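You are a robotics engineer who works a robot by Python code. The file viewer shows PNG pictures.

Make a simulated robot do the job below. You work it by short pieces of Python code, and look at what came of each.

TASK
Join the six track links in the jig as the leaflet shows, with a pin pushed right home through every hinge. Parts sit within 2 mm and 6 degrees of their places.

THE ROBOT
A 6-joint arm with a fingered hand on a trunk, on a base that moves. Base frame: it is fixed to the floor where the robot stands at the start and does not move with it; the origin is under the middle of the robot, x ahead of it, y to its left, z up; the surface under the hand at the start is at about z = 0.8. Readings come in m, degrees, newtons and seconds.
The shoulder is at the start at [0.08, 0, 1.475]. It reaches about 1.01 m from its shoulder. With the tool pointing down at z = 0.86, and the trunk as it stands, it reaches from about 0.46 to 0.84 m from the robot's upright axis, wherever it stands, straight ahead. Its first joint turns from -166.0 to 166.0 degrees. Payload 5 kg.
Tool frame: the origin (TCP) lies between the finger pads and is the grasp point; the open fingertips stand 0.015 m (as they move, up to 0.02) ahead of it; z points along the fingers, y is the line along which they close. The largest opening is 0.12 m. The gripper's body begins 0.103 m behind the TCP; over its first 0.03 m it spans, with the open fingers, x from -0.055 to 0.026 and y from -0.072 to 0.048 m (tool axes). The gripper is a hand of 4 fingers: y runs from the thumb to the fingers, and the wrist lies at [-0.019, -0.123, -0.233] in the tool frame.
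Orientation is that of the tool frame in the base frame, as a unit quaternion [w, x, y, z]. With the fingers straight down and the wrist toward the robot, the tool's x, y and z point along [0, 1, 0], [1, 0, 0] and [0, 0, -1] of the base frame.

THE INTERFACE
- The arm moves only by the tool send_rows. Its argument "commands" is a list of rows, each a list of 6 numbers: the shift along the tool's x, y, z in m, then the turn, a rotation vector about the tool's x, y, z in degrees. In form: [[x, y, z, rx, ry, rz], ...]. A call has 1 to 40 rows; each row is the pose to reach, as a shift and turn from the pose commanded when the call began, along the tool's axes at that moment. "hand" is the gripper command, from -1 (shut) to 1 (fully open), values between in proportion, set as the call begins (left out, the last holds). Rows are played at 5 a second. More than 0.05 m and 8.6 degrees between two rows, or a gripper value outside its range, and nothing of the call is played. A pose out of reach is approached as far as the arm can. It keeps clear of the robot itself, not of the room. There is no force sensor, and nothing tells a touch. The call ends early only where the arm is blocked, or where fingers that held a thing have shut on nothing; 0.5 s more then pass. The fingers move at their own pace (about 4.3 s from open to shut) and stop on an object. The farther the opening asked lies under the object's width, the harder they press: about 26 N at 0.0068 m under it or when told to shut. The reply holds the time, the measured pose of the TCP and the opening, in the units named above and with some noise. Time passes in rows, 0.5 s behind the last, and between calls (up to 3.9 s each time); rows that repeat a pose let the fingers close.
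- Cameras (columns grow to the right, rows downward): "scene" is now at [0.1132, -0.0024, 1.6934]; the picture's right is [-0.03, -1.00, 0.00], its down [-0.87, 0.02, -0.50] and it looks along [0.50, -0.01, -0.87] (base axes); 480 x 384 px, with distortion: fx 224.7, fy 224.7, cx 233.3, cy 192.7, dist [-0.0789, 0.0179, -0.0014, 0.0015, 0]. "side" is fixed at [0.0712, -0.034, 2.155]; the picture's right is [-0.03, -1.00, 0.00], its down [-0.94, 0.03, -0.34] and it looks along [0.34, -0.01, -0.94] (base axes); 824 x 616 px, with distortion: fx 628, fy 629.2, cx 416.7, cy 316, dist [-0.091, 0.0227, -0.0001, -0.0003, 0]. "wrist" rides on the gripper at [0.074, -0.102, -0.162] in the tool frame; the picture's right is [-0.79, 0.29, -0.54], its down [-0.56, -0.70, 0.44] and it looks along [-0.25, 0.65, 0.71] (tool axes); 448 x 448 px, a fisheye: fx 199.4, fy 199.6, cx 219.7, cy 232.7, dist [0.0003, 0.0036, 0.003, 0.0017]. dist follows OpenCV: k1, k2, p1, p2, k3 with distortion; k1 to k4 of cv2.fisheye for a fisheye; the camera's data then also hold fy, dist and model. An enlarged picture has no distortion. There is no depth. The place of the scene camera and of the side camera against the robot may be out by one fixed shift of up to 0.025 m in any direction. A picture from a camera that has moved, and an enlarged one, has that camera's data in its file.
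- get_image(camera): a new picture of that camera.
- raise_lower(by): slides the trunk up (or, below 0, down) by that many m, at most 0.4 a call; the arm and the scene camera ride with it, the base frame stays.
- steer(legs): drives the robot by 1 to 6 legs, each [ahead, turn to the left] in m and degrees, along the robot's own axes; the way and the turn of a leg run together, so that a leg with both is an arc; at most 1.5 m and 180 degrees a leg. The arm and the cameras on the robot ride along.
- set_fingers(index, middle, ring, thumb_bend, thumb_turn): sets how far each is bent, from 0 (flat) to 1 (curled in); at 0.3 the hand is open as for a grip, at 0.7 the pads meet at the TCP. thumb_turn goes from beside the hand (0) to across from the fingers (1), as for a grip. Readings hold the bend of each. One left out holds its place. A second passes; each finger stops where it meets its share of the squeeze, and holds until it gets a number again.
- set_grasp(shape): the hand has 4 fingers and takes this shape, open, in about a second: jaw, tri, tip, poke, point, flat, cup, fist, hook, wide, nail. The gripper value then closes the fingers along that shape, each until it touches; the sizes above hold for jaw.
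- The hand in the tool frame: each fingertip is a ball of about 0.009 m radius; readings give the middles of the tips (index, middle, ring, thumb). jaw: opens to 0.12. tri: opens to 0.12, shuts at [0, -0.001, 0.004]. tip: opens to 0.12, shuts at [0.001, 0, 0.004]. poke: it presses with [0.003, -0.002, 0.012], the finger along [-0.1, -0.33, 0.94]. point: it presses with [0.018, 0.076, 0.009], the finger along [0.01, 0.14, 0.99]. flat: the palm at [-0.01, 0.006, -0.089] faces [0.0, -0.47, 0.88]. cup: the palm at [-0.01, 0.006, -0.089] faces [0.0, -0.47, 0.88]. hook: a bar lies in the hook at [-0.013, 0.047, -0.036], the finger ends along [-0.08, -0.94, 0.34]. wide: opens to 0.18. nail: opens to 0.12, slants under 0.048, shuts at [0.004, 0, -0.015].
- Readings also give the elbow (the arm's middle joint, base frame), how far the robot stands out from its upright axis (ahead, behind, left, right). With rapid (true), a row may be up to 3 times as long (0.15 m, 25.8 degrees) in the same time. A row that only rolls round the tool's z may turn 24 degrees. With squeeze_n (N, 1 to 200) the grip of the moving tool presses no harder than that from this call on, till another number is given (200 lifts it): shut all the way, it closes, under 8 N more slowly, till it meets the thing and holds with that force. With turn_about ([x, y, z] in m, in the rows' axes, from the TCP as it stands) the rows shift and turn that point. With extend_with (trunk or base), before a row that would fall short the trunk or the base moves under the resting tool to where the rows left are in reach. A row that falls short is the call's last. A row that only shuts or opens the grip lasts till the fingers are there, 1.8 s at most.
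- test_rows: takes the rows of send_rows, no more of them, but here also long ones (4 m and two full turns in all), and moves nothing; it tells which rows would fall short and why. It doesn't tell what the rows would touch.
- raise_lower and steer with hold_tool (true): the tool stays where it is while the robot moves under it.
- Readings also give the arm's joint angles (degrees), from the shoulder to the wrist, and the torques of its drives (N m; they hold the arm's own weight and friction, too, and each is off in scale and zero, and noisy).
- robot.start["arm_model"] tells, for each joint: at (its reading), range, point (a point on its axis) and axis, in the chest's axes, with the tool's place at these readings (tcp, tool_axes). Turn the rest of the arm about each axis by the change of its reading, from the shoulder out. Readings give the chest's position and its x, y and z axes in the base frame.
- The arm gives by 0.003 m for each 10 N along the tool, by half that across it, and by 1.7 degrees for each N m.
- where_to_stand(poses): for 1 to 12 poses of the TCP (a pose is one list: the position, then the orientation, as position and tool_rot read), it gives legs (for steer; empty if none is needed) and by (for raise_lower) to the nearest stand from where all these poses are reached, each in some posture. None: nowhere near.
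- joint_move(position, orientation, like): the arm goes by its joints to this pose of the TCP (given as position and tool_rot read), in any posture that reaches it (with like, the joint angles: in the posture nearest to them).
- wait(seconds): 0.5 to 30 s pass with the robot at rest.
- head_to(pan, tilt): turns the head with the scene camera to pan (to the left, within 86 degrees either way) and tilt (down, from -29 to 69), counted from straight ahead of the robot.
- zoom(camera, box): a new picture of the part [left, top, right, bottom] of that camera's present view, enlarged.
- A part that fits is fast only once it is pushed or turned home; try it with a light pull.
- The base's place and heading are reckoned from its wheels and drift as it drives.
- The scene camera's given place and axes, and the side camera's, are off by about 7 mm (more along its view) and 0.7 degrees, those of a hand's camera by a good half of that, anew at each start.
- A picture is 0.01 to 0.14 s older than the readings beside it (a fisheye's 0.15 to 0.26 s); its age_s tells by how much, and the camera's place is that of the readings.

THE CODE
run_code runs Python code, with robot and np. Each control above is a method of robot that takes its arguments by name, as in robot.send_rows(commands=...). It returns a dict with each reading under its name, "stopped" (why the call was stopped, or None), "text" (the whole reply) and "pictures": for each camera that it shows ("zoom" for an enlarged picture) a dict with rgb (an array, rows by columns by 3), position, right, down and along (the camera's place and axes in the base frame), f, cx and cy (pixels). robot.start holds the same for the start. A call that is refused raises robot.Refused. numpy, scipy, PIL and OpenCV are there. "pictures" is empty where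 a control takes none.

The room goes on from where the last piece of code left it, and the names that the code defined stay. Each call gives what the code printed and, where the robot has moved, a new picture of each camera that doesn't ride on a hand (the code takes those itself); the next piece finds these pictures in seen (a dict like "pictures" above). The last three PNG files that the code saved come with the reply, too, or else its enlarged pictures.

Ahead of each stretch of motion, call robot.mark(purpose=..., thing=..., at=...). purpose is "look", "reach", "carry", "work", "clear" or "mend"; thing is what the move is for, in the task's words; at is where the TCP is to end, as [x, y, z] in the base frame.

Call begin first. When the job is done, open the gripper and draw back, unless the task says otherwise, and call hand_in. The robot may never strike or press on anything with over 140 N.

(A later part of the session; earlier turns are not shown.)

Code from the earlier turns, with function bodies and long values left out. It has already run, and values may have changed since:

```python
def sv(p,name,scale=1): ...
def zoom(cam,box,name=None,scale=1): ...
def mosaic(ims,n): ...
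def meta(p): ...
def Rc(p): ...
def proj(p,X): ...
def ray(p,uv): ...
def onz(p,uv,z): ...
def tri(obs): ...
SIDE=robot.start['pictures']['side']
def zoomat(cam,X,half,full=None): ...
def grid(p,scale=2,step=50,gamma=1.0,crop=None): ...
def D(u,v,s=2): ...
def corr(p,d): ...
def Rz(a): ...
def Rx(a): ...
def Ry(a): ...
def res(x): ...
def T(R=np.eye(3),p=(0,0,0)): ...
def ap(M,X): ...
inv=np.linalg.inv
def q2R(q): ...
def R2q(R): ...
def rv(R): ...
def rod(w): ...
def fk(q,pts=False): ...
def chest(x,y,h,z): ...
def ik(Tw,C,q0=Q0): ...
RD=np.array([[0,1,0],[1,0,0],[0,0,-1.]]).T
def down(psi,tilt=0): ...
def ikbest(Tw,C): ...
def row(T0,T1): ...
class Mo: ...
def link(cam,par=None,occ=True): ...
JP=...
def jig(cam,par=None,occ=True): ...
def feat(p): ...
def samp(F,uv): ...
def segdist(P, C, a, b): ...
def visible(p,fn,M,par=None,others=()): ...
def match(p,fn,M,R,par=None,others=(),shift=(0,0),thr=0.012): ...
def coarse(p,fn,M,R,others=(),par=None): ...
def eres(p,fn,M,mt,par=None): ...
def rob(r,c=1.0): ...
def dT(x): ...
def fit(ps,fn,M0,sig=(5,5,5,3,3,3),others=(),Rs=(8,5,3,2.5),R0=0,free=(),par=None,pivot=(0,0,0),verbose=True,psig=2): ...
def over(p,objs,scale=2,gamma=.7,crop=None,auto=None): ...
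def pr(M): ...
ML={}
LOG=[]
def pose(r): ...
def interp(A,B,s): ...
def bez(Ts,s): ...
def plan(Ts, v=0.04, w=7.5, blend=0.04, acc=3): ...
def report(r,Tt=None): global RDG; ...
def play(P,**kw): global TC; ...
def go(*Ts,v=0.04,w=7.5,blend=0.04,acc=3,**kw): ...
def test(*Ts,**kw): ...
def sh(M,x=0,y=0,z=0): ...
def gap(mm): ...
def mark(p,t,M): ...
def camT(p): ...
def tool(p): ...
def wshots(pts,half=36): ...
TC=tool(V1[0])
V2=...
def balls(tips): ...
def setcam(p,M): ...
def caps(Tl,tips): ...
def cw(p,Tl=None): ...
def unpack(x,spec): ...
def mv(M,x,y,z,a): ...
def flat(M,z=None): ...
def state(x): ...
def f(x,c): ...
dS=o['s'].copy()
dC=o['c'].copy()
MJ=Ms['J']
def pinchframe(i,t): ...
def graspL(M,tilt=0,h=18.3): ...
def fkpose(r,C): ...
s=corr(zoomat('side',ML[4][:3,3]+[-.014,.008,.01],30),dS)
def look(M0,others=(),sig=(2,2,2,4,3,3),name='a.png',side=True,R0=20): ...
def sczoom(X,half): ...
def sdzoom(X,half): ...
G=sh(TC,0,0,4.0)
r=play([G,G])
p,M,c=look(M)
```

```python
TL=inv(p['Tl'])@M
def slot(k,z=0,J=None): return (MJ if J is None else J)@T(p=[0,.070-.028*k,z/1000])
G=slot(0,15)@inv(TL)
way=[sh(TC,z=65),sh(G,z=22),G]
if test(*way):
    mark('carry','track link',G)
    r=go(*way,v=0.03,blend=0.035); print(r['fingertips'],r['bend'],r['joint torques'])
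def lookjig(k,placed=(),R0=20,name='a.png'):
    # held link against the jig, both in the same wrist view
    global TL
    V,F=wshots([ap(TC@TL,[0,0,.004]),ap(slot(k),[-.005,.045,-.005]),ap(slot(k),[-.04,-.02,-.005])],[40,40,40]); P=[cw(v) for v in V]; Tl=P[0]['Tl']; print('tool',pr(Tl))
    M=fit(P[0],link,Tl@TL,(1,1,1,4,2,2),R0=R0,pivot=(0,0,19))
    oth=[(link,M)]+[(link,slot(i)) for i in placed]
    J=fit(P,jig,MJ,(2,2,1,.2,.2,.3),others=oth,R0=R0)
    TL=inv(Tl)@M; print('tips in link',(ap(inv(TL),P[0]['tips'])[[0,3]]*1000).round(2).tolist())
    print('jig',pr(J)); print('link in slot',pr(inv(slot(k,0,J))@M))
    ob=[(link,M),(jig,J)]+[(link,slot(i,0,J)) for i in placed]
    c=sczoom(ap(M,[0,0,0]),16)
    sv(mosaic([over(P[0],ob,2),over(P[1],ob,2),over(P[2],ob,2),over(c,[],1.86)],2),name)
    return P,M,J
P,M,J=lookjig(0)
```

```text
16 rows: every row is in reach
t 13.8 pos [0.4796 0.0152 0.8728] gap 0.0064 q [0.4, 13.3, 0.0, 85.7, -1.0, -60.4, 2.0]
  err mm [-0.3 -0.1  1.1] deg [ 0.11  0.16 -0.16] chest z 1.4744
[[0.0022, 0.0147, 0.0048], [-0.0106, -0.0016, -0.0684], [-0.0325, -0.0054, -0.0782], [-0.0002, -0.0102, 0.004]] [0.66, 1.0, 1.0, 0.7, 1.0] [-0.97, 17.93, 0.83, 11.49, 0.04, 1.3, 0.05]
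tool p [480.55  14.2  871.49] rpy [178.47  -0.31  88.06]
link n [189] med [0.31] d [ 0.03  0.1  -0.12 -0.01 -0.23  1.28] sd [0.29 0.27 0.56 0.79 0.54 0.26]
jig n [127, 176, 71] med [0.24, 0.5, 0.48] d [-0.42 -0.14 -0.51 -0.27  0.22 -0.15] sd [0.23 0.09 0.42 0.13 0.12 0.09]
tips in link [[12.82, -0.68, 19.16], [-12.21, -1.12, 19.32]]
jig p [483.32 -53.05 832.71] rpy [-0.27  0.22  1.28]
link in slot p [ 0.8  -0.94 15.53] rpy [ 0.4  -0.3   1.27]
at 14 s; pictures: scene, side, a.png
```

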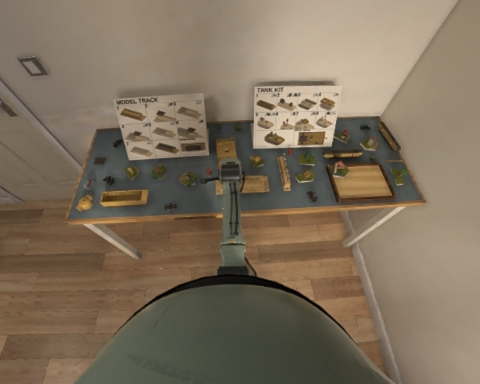

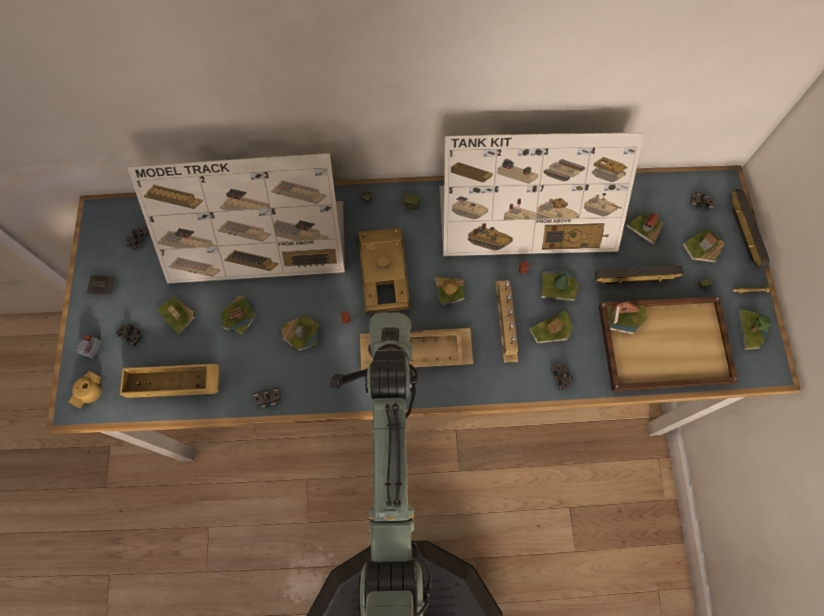

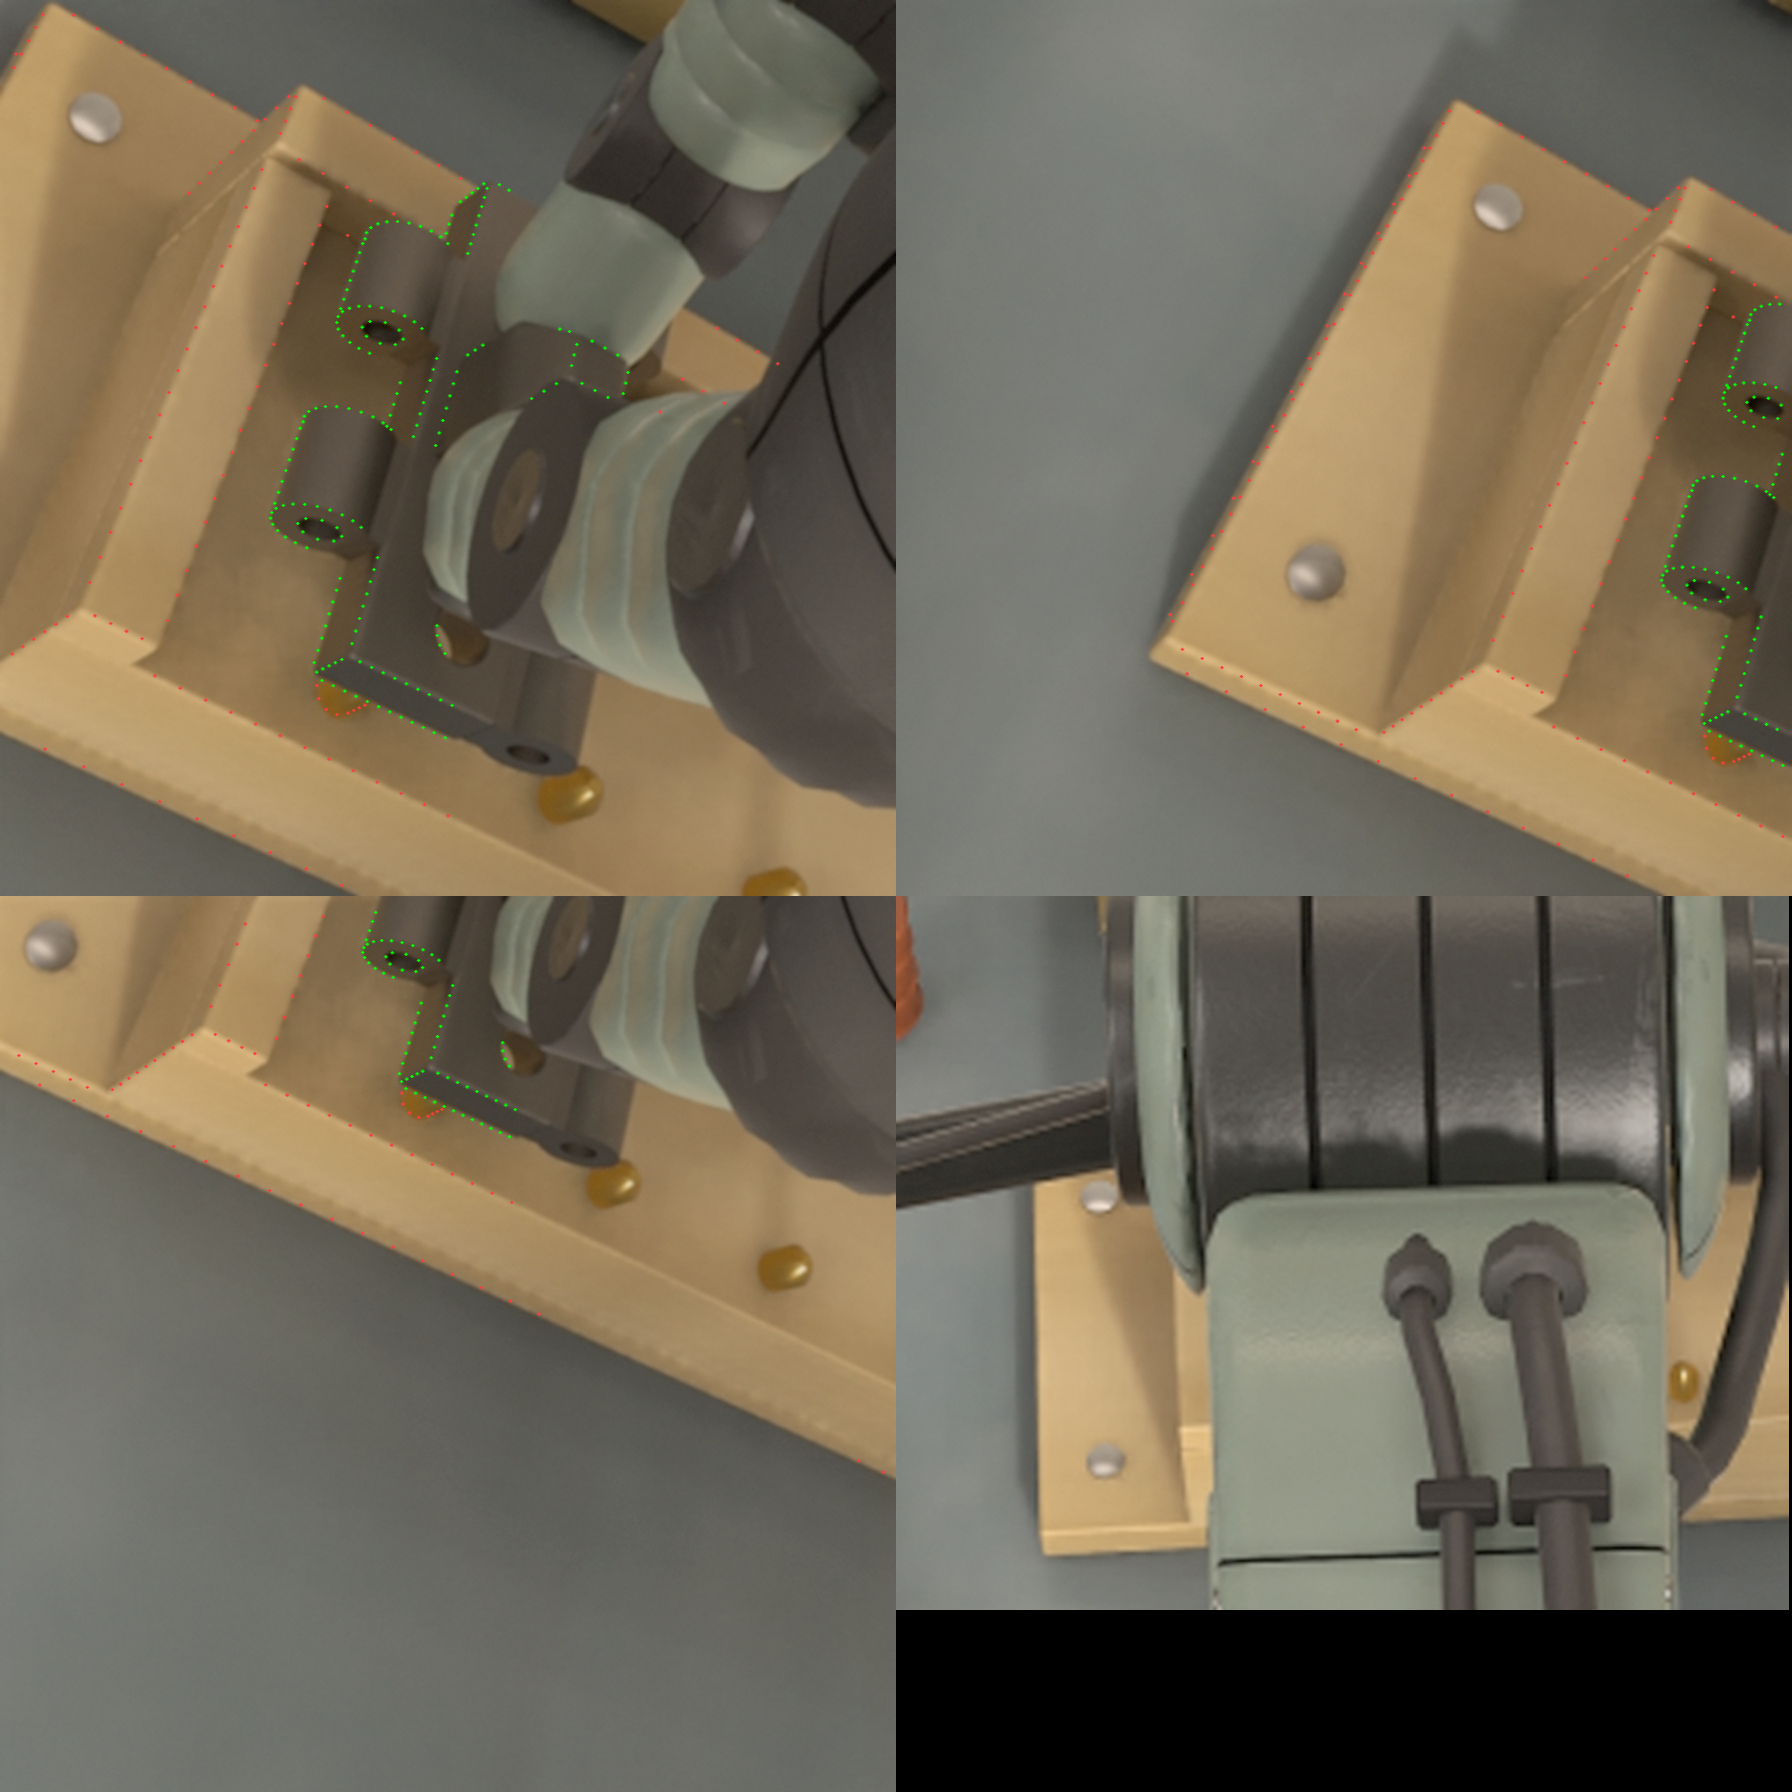

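```python
HP=[(490,315),(512,232),(560,178),(592,58),(650,-20),(900,-400),(2500,-400),(2500,1100),(1200,900),(896,818),(785,786),(702,716),(598,688),(478,646),(424,604),(415,540),(434,446),(516,400),(558,372),(620,396),(700,384),(765,392),(790,260),(710,285),(630,370),(560,330)]
HDIR=ray(P[0],np.array([D(*h) for h in HP]))@Rc(P[0])
def holdmask(p):
    p['caps']=[]; p['masks']=[proj(p,p['position']+HDIR@Rc(p).T).tolist()]; return p
P=[holdmask(p) for p in P]; Tl=P[0]['Tl']
M=fit([P[0],P[2]],link,M,(1,1,1,4,2,2),pivot=(0,0,19))
V2c=[cw(v) for v in V2[:2]]
JP.update(by=124.3,bz=-26,tz=-32.5)
J2,pa=fit(V2c,jig,MJ,(2,2,1,.2,.2,.3),free='xn xi xo yi yo hs hb bx by bz tz'.split(),psig=.7)
J,pa=fit(P,jig,MJ,(2,2,1,.2,.2,.3),others=[(link,M)],free='xn xi xo yi yo hs hb bx by bz tz'.split(),psig=.7)
print('jig',pr(J)); print('link in slot',pr(inv(slot(0,0,J))@M))
JP.update({k:float(v) for k,v in pa.items()})
sv(mosaic([over(P[0],[(link,M),(jig,J)],2),over(P[1],[(link,M),(jig,J)],2),over(V2c[0],[(jig,J2)],2),over(P[2],[(link,M),(jig,J)],2)],2),'a.png')
```

```text
link n [238, 114] med [0.3, 0.24] d [ 0.03 -0.13 -0.18  0.42 -0.17  0.08] sd [0.17 0.17 0.36 0.39 0.35 0.18]
jig n [232, 176] med [0.14, 0.18] d [ 0.1   0.08  0.31 -0.01  0.07  0.02] sd [0.2  0.08 0.34 0.14 0.17 0.08]
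{'xn': (-27.53, 0.13), 'xi': (28.38, 0.29), 'xo': (37.82, 0.32), 'yi': (89.46, 0.14), 'yo': (98.5, 0.14), 'hs': (7.04, 0.48), 'hb': (8.72, 0.38), 'bx': (54.46, 0.44), 'by': (124.72, 0.24), 'bz': (-25.71, 0.51), 'tz': (-33.43, 0.54)}
jig n [150, 177, 126] med [0.21, 0.18, 0.31] d [-0.82 -0.01 -0.19 -0.04  0.15 -0.05] sd [0.23 0.3  0.57 0.15 0.16 0.08]
{'xn': (-27.57, 0.11), 'xi': (28.4, 0.34), 'xo': (37.62, 0.35), 'yi': (89.9, 0.19), 'yo': (98.45, 0.19), 'hs': (7.09, 0.31), 'hb': (8.79, 0.42), 'bx': (54.07, 0.4), 'by': (124.6, 0.28), 'bz': (-25.51, 0.47), 'tz': (-33.71, 0.47)}
jig p [482.91 -52.93 833.04] rpy [-0.04  0.15  1.38]
link in slot p [ 1.44 -1.   14.75] rpy [ 0.59 -0.39  1.25]
at 14 s; pictures: a.png
```

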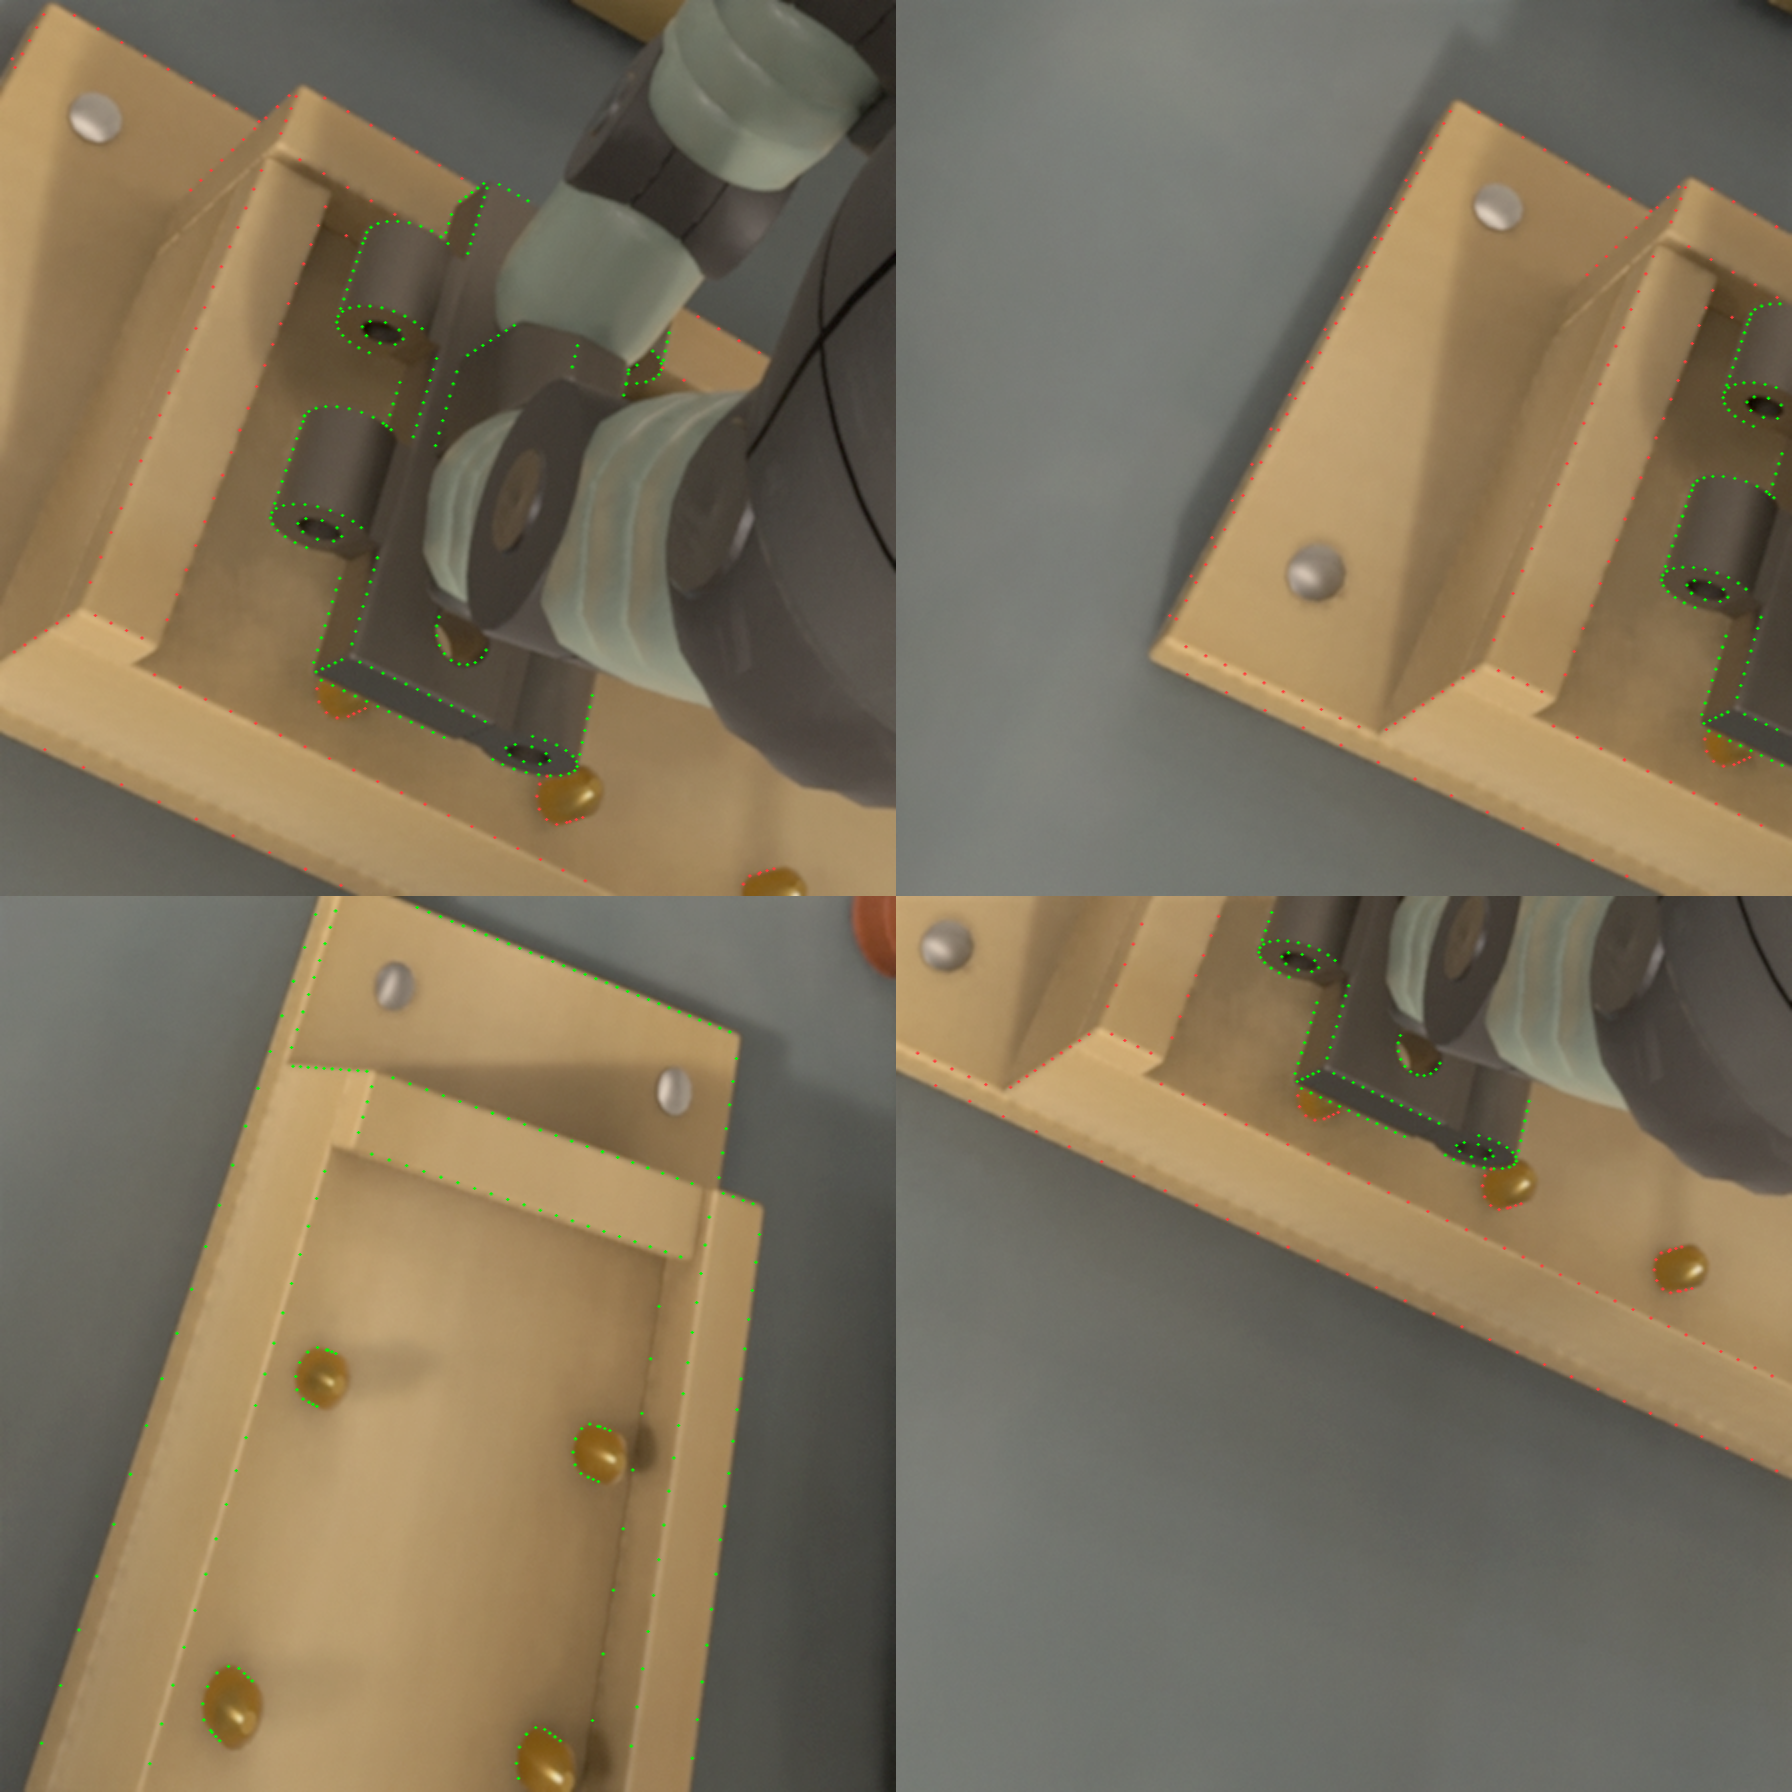

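```python
TL=inv(Tl)@M
def lookjig(k,placed=(),R0=20,name='a.png',extra=()):
    global TL
    V,F=wshots([ap(TC@TL,[0,0,.004]),ap(slot(k),[-.005,.045,-.005]),ap(slot(k),[-.03,-.02,-.005])],[40,40,40]); P=[holdmask(cw(v)) for v in V]; Tl=P[0]['Tl']; print('tool',pr(Tl))
    M=fit(P[0],link,Tl@TL,(1,1,1,4,2,2),R0=R0,pivot=(0,0,19),others=[(link,slot(i)) for i in placed[-1:]])
    oth=[(link,M)]+[(link,slot(i)) for i in placed]+list(extra)
    J=fit(P,jig,MJ,(2,2,1,.2,.2,.3),others=oth,R0=R0)
    TL=inv(Tl)@M; print('tips in link',(ap(inv(TL),P[0]['tips'])[[0,3]]*1000).round(2).tolist())
    print('jig',pr(J)); print('link in slot',pr(inv(slot(k,0,J))@M))
    ob=[(link,M),(jig,J)]
    for i in placed[-1:]:
        N=fit(P[:2],link,slot(i,0,J),(1,1,.15,.3,.3,1.5),others=ob+[(link,slot(j,0,J)) for j in placed[-2:-1]]); print('neighbour in slot',pr(inv(slot(i,0,J))@N)); ob.append((link,N))
    ob+=[(link,slot(j,0,J)) for j in placed[:-1]]
    sv(mosaic([over(P[0],ob,2),over(P[1],ob,2)],2),name)
    return P,M,J
def to(M,J,k,x=0,y=0,z=0): return slot(k,z,J)@T(p=[x/1000,y/1000,0])@inv(M)@TC
way=[to(M,J,0,-.5,0,10),to(M,J,0,-.3,0,6),to(M,J,0,0,0,-.2)]
mark('carry','track link',way[-1])
r=go(*way,v=0.003,blend=0.002,acc=2); print(r['fingertips'],r['joint torques'])
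P,M,J=lookjig(0)
```

```text
t 15.5 pos [0.4786 0.0155 0.8585] gap 0.0069 q [-0.3, 13.0, 0.0, 83.7, -2.7, -58.3, 3.9]
  err mm [ 0.  -1.1  1.8] deg [ 0.16 -0.12  0.11] chest z 1.4744
[[0.0022, 0.0147, 0.0048], [-0.0106, -0.0016, -0.0684], [-0.0325, -0.0054, -0.0782], [0.0002, -0.0108, 0.003]] [-0.6, 18.0, 1.15, 10.84, 0.35, 1.29, 0.14]
tool p [480.19  15.62 856.9 ] rpy [178.43   0.27  87.18]
link n [230] med [0.25] d [-0.02  0.1   0.32 -1.97  0.87 -0.37] sd [0.18 0.19 0.38 0.46 0.35 0.2 ]
jig n [171, 165, 122] med [0.22, 0.19, 0.3] d [ 0.03 -0.32 -0.58 -0.03  0.21 -0.04] sd [0.11 0.07 0.24 0.09 0.1  0.06]
tips in link [[12.81, -0.59, 19.16], [-12.82, -0.74, 19.99]]
jig p [483.76 -53.22 832.64] rpy [-0.03  0.21  1.4 ]
link in slot p [ 0.03 -0.08  0.86] rpy [-1.96  0.42 -0.02]
at 16 s; pictures: scene, side, a.png
```

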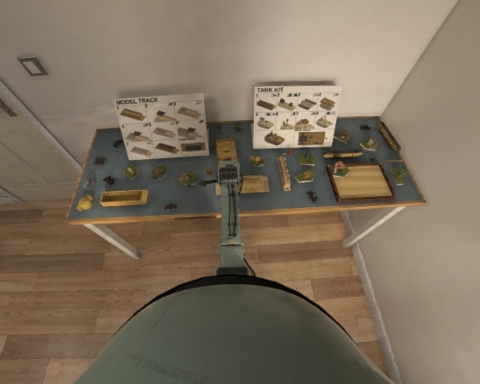

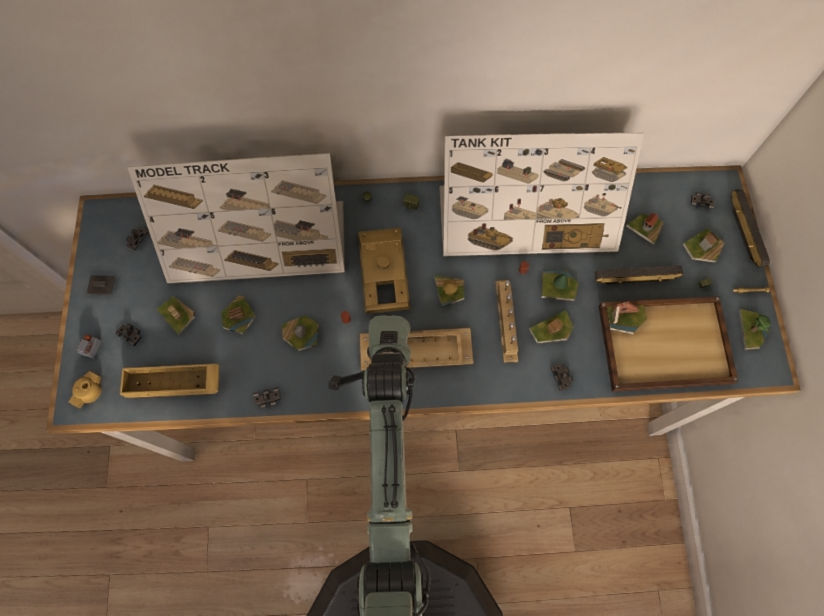

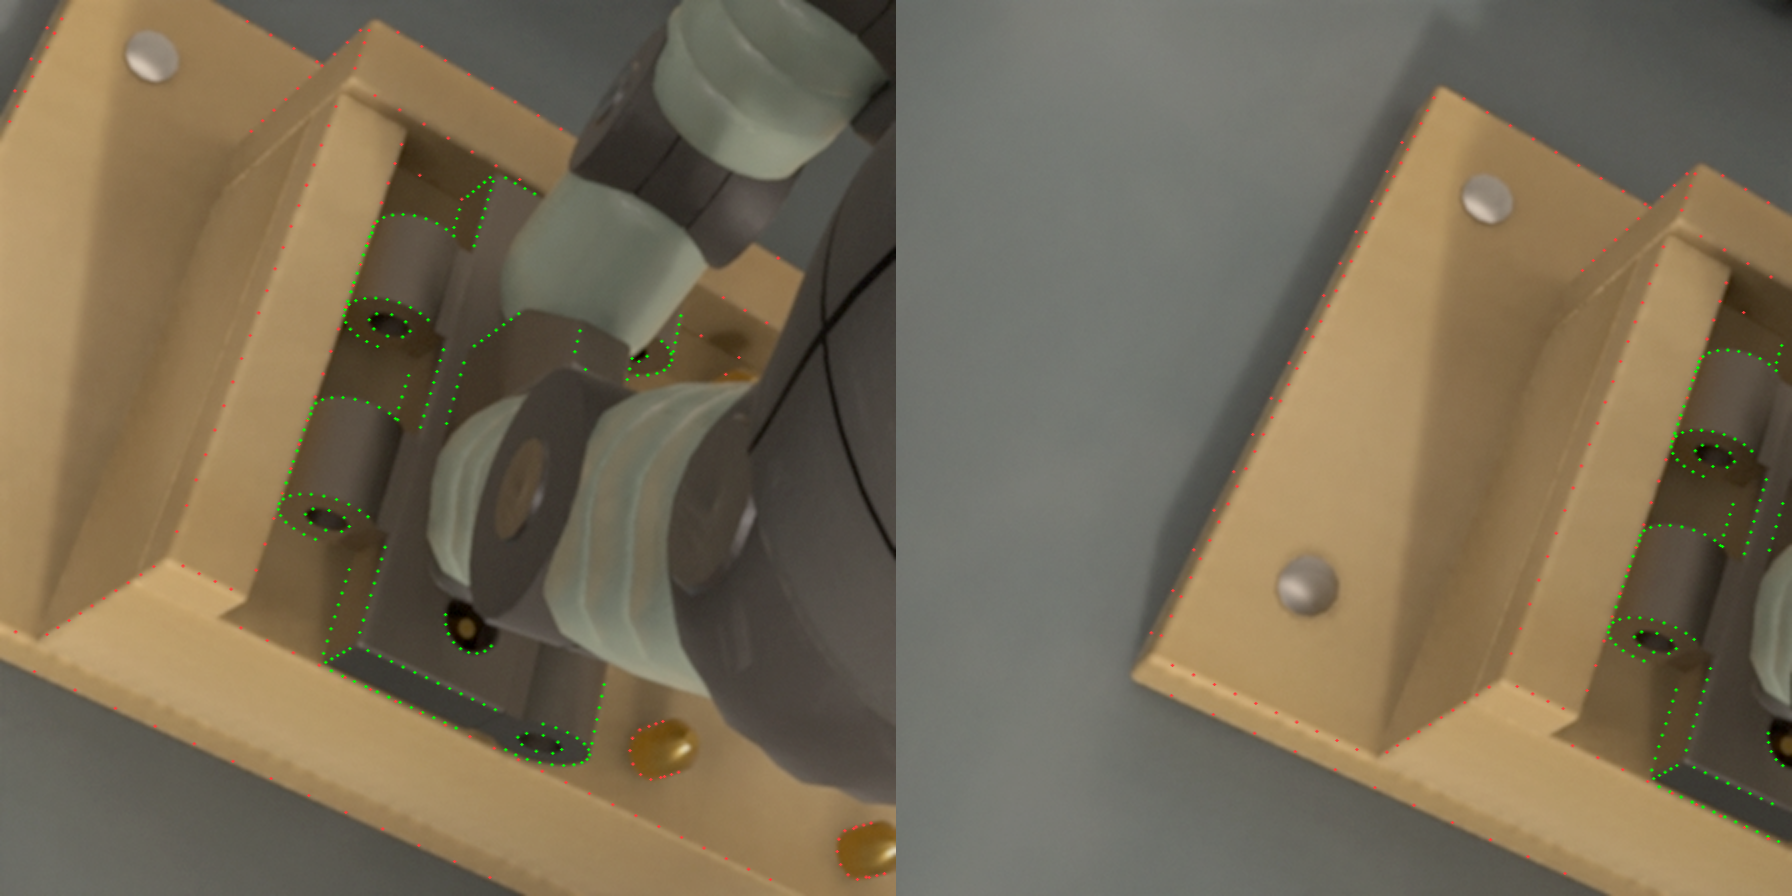

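```python
G=sh(TC,0,0.4,-2.5)
mark('work','track link',G)
r=go(G,v=0.002,acc=1); print(r['fingertips'],r['joint torques'])
P,M,J=lookjig(0)
```

```text
t 16.1 pos [0.4791 0.0152 0.8576] gap 0.0070 q [-0.4, 12.9, 0.0, 83.6, -2.8, -58.0, 4.0]
  err mm [ 0.5 -1.8  3.4] deg [ 0.07 -0.36  0.19] chest z 1.4745
[[0.0022, 0.0147, 0.0048], [-0.0106, -0.0016, -0.0684], [-0.0325, -0.0054, -0.0782], [0.0002, -0.0108, 0.003]] [-1.32, 15.87, 0.97, 9.34, 0.57, 0.78, 0.14]
tool p [479.43  17.07 857.29] rpy [178.24   0.22  87.05]
link n [230] med [0.28] d [ 0.28 -0.07 -0.27  1.03 -0.63 -0.01] sd [0.2  0.2  0.4  0.47 0.36 0.21]
jig n [172, 168, 125] med [0.22, 0.2, 0.2] d [-0.63  1.42  0.61  0.03  0.11 -0.14] sd [0.11 0.07 0.24 0.09 0.1  0.06]
tips in link [[12.53, -0.5, 19.3], [-13.08, -0.64, 20.41]]
jig p [483.07 -51.5  833.84] rpy [0.03 0.11 1.3 ]
link in slot p [ 0.41 -0.08 -0.28] rpy [-0.96 -0.3  -0.05]
at 16 s; pictures: scene, side, a.png
```

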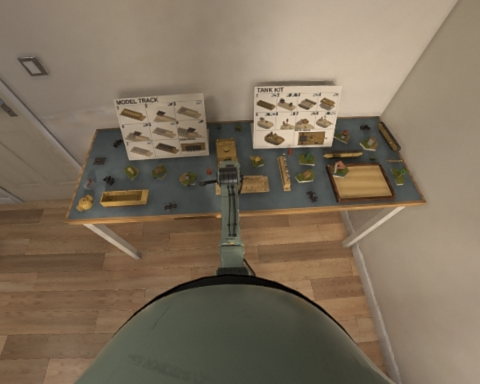

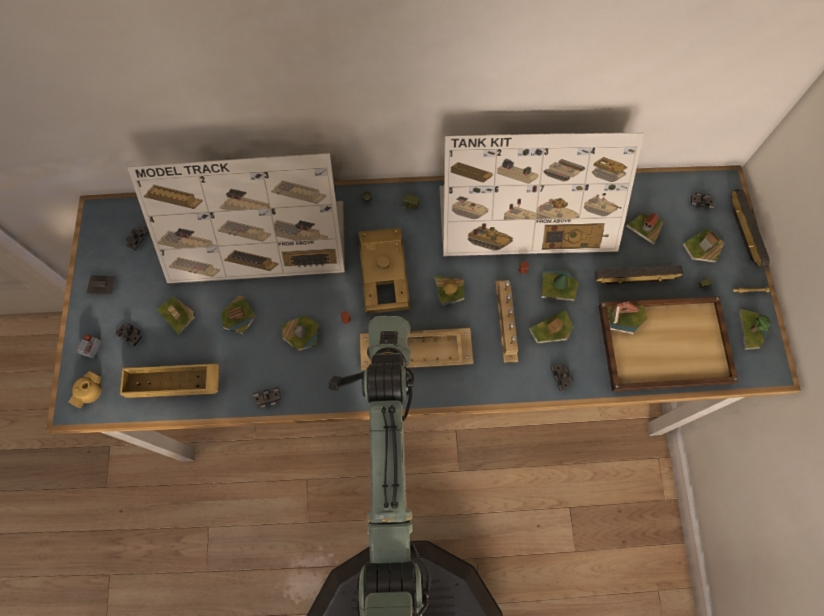

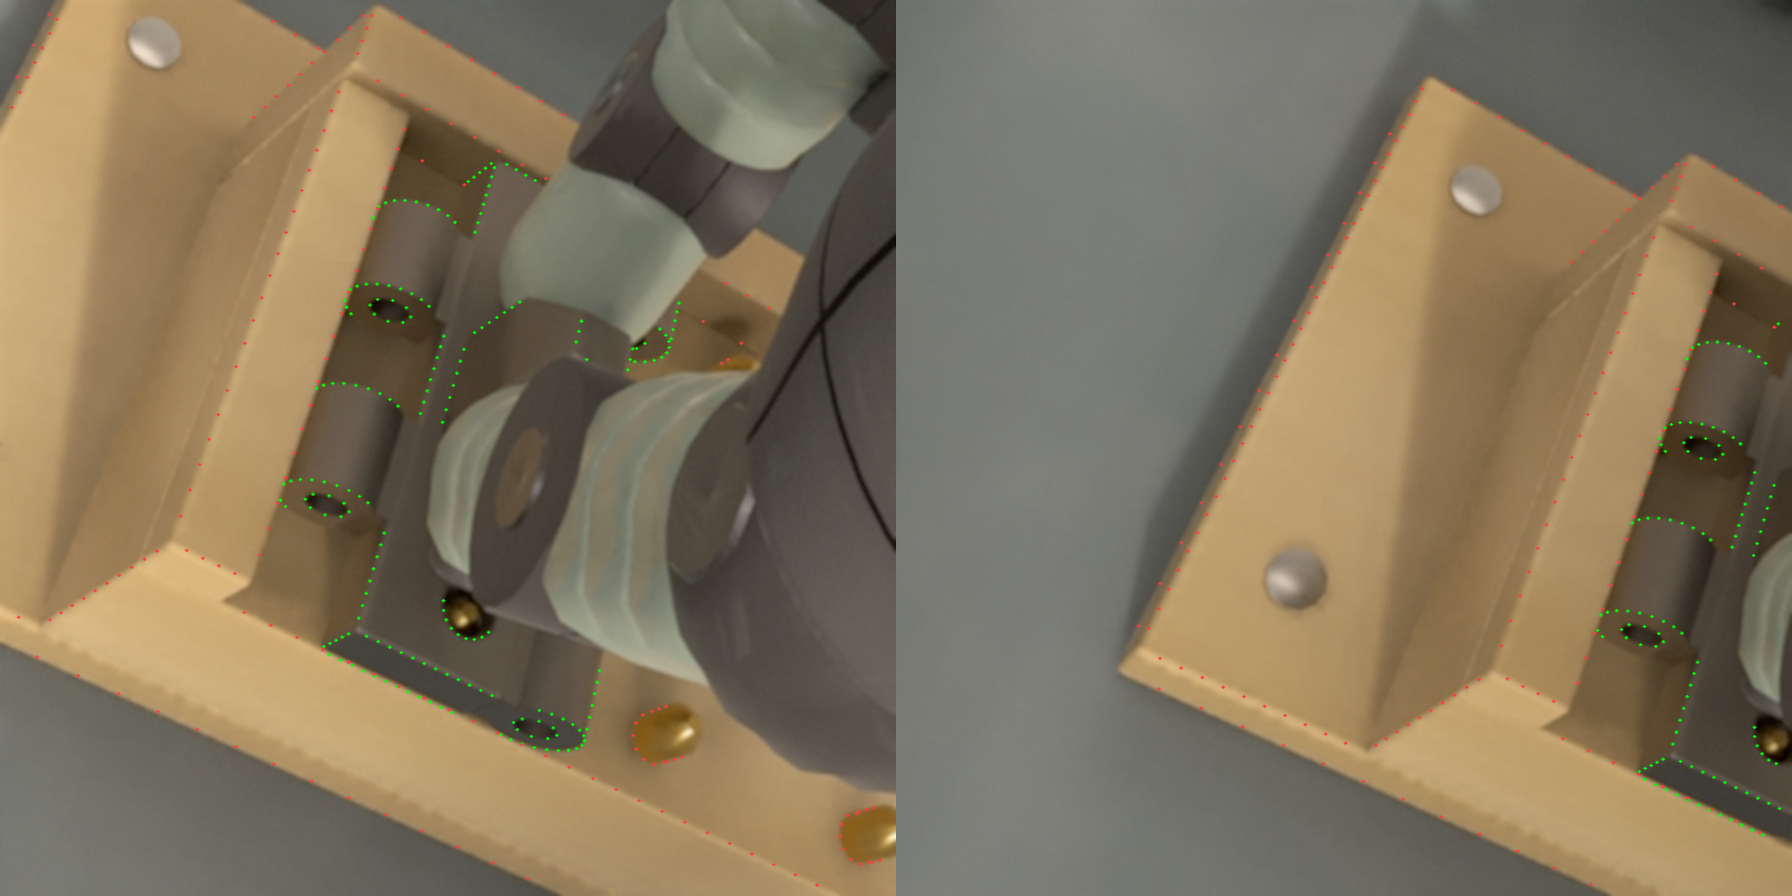

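```python
Tseat=sh(TC,z=1.6)
mark('work','track link',sh(Tseat,z=2.5))
r=play([sh(Tseat,z=-3.5),sh(Tseat,z=-5.5),sh(Tseat,z=-5.5),sh(Tseat,z=-2),sh(Tseat,z=1),sh(Tseat,z=2.5)]); print(r['fingertips'],r['joint torques'])
P,M,J=lookjig(0)
```

```text
t 17.7 pos [0.4789 0.0166 0.8593] gap 0.0070 q [-0.4, 13.0, 0.0, 83.7, -2.8, -58.3, 4.0]
  err mm [ 0.3 -0.4  1. ] deg [ 0.16 -0.28  0.19] chest z 1.4744
[[0.0022, 0.0147, 0.0048], [-0.0106, -0.0016, -0.0684], [-0.0325, -0.0054, -0.0782], [0.0014, -0.0112, 0.0034]] [-2.11, 18.36, 1.46, 11.07, 0.43, 1.18, 0.15]
tool p [479.76  15.61 857.1 ] rpy [178.47   0.25  87.09]
link n [235] med [0.35] d [-0.15  0.02 -0.02 -0.53 -0.05  0.01] sd [0.2  0.21 0.41 0.48 0.37 0.21]
jig n [167, 165, 124] med [0.2, 0.18, 0.28] d [-0.45 -0.1   0.27 -0.    0.2  -0.13] sd [0.11 0.07 0.24 0.09 0.1  0.06]
tips in link [[12.69, -0.53, 19.31], [-13.23, 0.56, 20.06]]
jig p [483.28 -53.02 833.49] rpy [-0.    0.2   1.31]
link in slot p [ 0.3  -0.19 -0.11] rpy [-1.46 -0.22 -0.01]
at 18 s; pictures: scene, side, a.png
```

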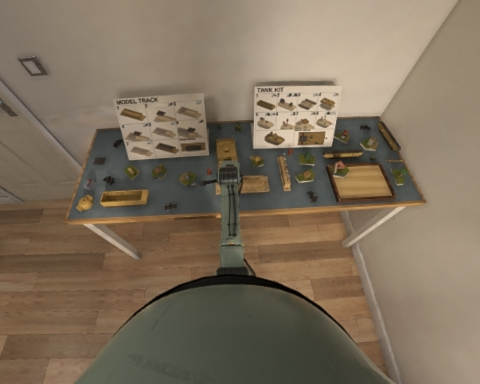

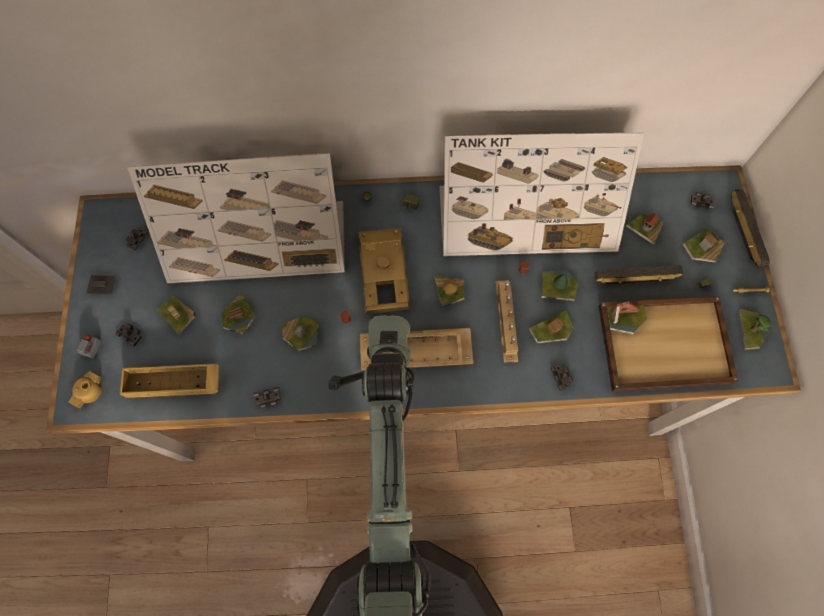

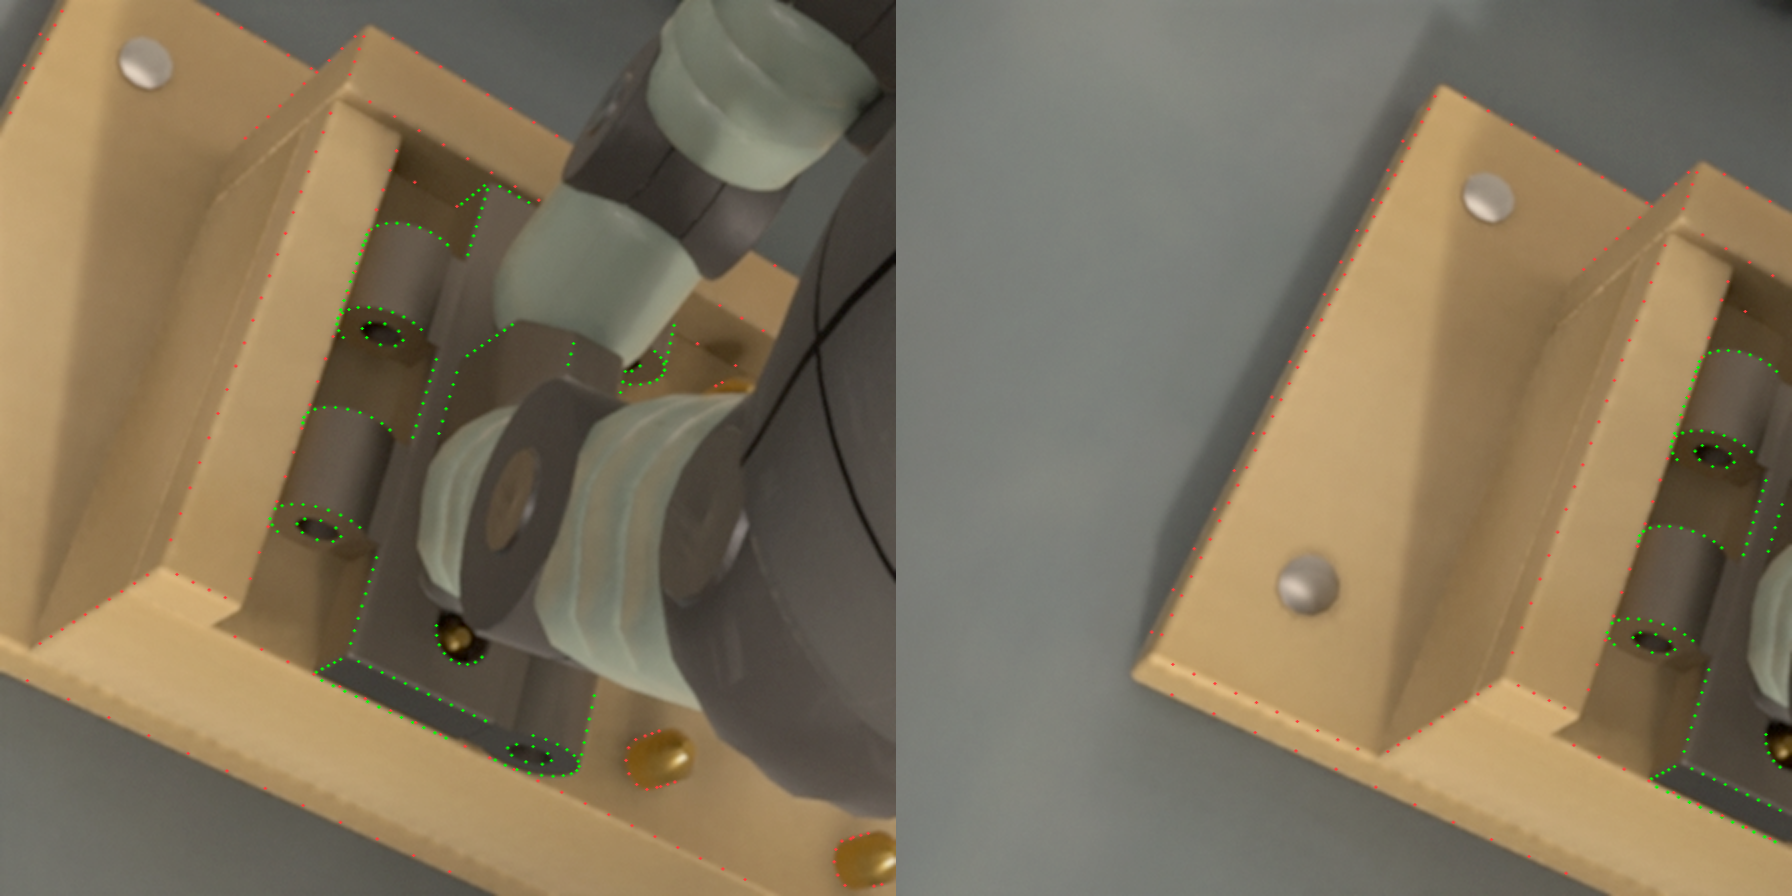

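```python
TL1=TL.copy()
PF=pinchframe([.0020,.0140,.0052],[0,-.0135,.004])
def graspL(M,tilt=0,h=20.0): return M@T(RD@Ry(tilt),[0,0,h/1000])@inv(PF)
G=sh(graspL(ML[3]),z=6)
way=[sh(TC,z=45),sh(G,z=65),G]
if test(*way):
    mark('clear','track link',TC)
    play([TC],hand=gap(26))
    mark('reach','track link',G)
    r=go(*way,v=0.035,blend=0.04); print(r['fingertips'],r['joint torques'])
    p,M,c=look(ML[3],sig=(2,2,1,.15,.15,1))
    s=sdzoom(ap(slot(0),[0,0,0]),40); Js=fit(s,jig,MJ,(1,1,.1,.1,.1,.2),others=[(link,slot(0))]); N=fit(s,link,slot(0,0,Js),(1,1,.1,.3,.3,2),others=[(jig,Js)]); print(pr(inv(slot(0,0,Js))@N))
    sv(over(s,[(link,N),(jig,Js)],1.5),'b.png')
```

```text
18 rows: every row is in reach
t 19.2 pos [0.4798 0.0153 0.8595] gap 0.0280 q [-0.4, 13.0, 0.0, 83.8, -2.8, -58.3, 4.0]
  err mm [ 1.2 -1.7  1.2] deg [ 0.32 -0.28  0.2 ] chest z 1.4744
t 23.2 pos [0.3944 0.2746 0.8302] gap 0.0274 q [-14.6, 31.3, 0.0, 50.0, 40.2, -79.3, -90.4]
  err mm [ 0.1 -2.1  0.4] deg [ 0.17 -0.01  0.22] chest z 1.4745
[[0.0014, 0.0219, 0.0045], [-0.0127, -0.0039, -0.0563], [-0.0334, -0.0079, -0.0648], [0.0002, -0.0232, 0.0027]] [-0.14, 23.54, 0.98, 9.26, 1.46, -0.27, 0.17]
tool p [395.05 276.32 828.93] rpy [ 177.39   -0.14 -171.84]
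link n [250] med [0.37] d [-0.71  0.06 -1.36 -0.01  0.02 -0.28] sd [0.26 0.2  0.46 0.14 0.14 0.16]
link p [393.28 276.31 797.84] rpy [ -0.01   0.02 102.04]
tips in link [[21.76, -1.82, 27.6], [-23.36, 0.03, 27.32]]
jig n [354] med [0.49] d [-0.08 -0.03  0.01  0.08 -0.07  0.01] sd [0.07 0.04 0.1  0.08 0.09 0.06]
link n [406] med [0.34] d [ 0.16  0.21  0.    0.01  0.02 -0.07] sd [0.06 0.06 0.1  0.26 0.23 0.12]
p [0.16 0.21 0.  ] rpy [ 0.01  0.02 -0.07]
at 23 s; pictures: scene, side, a.png, b.png
```

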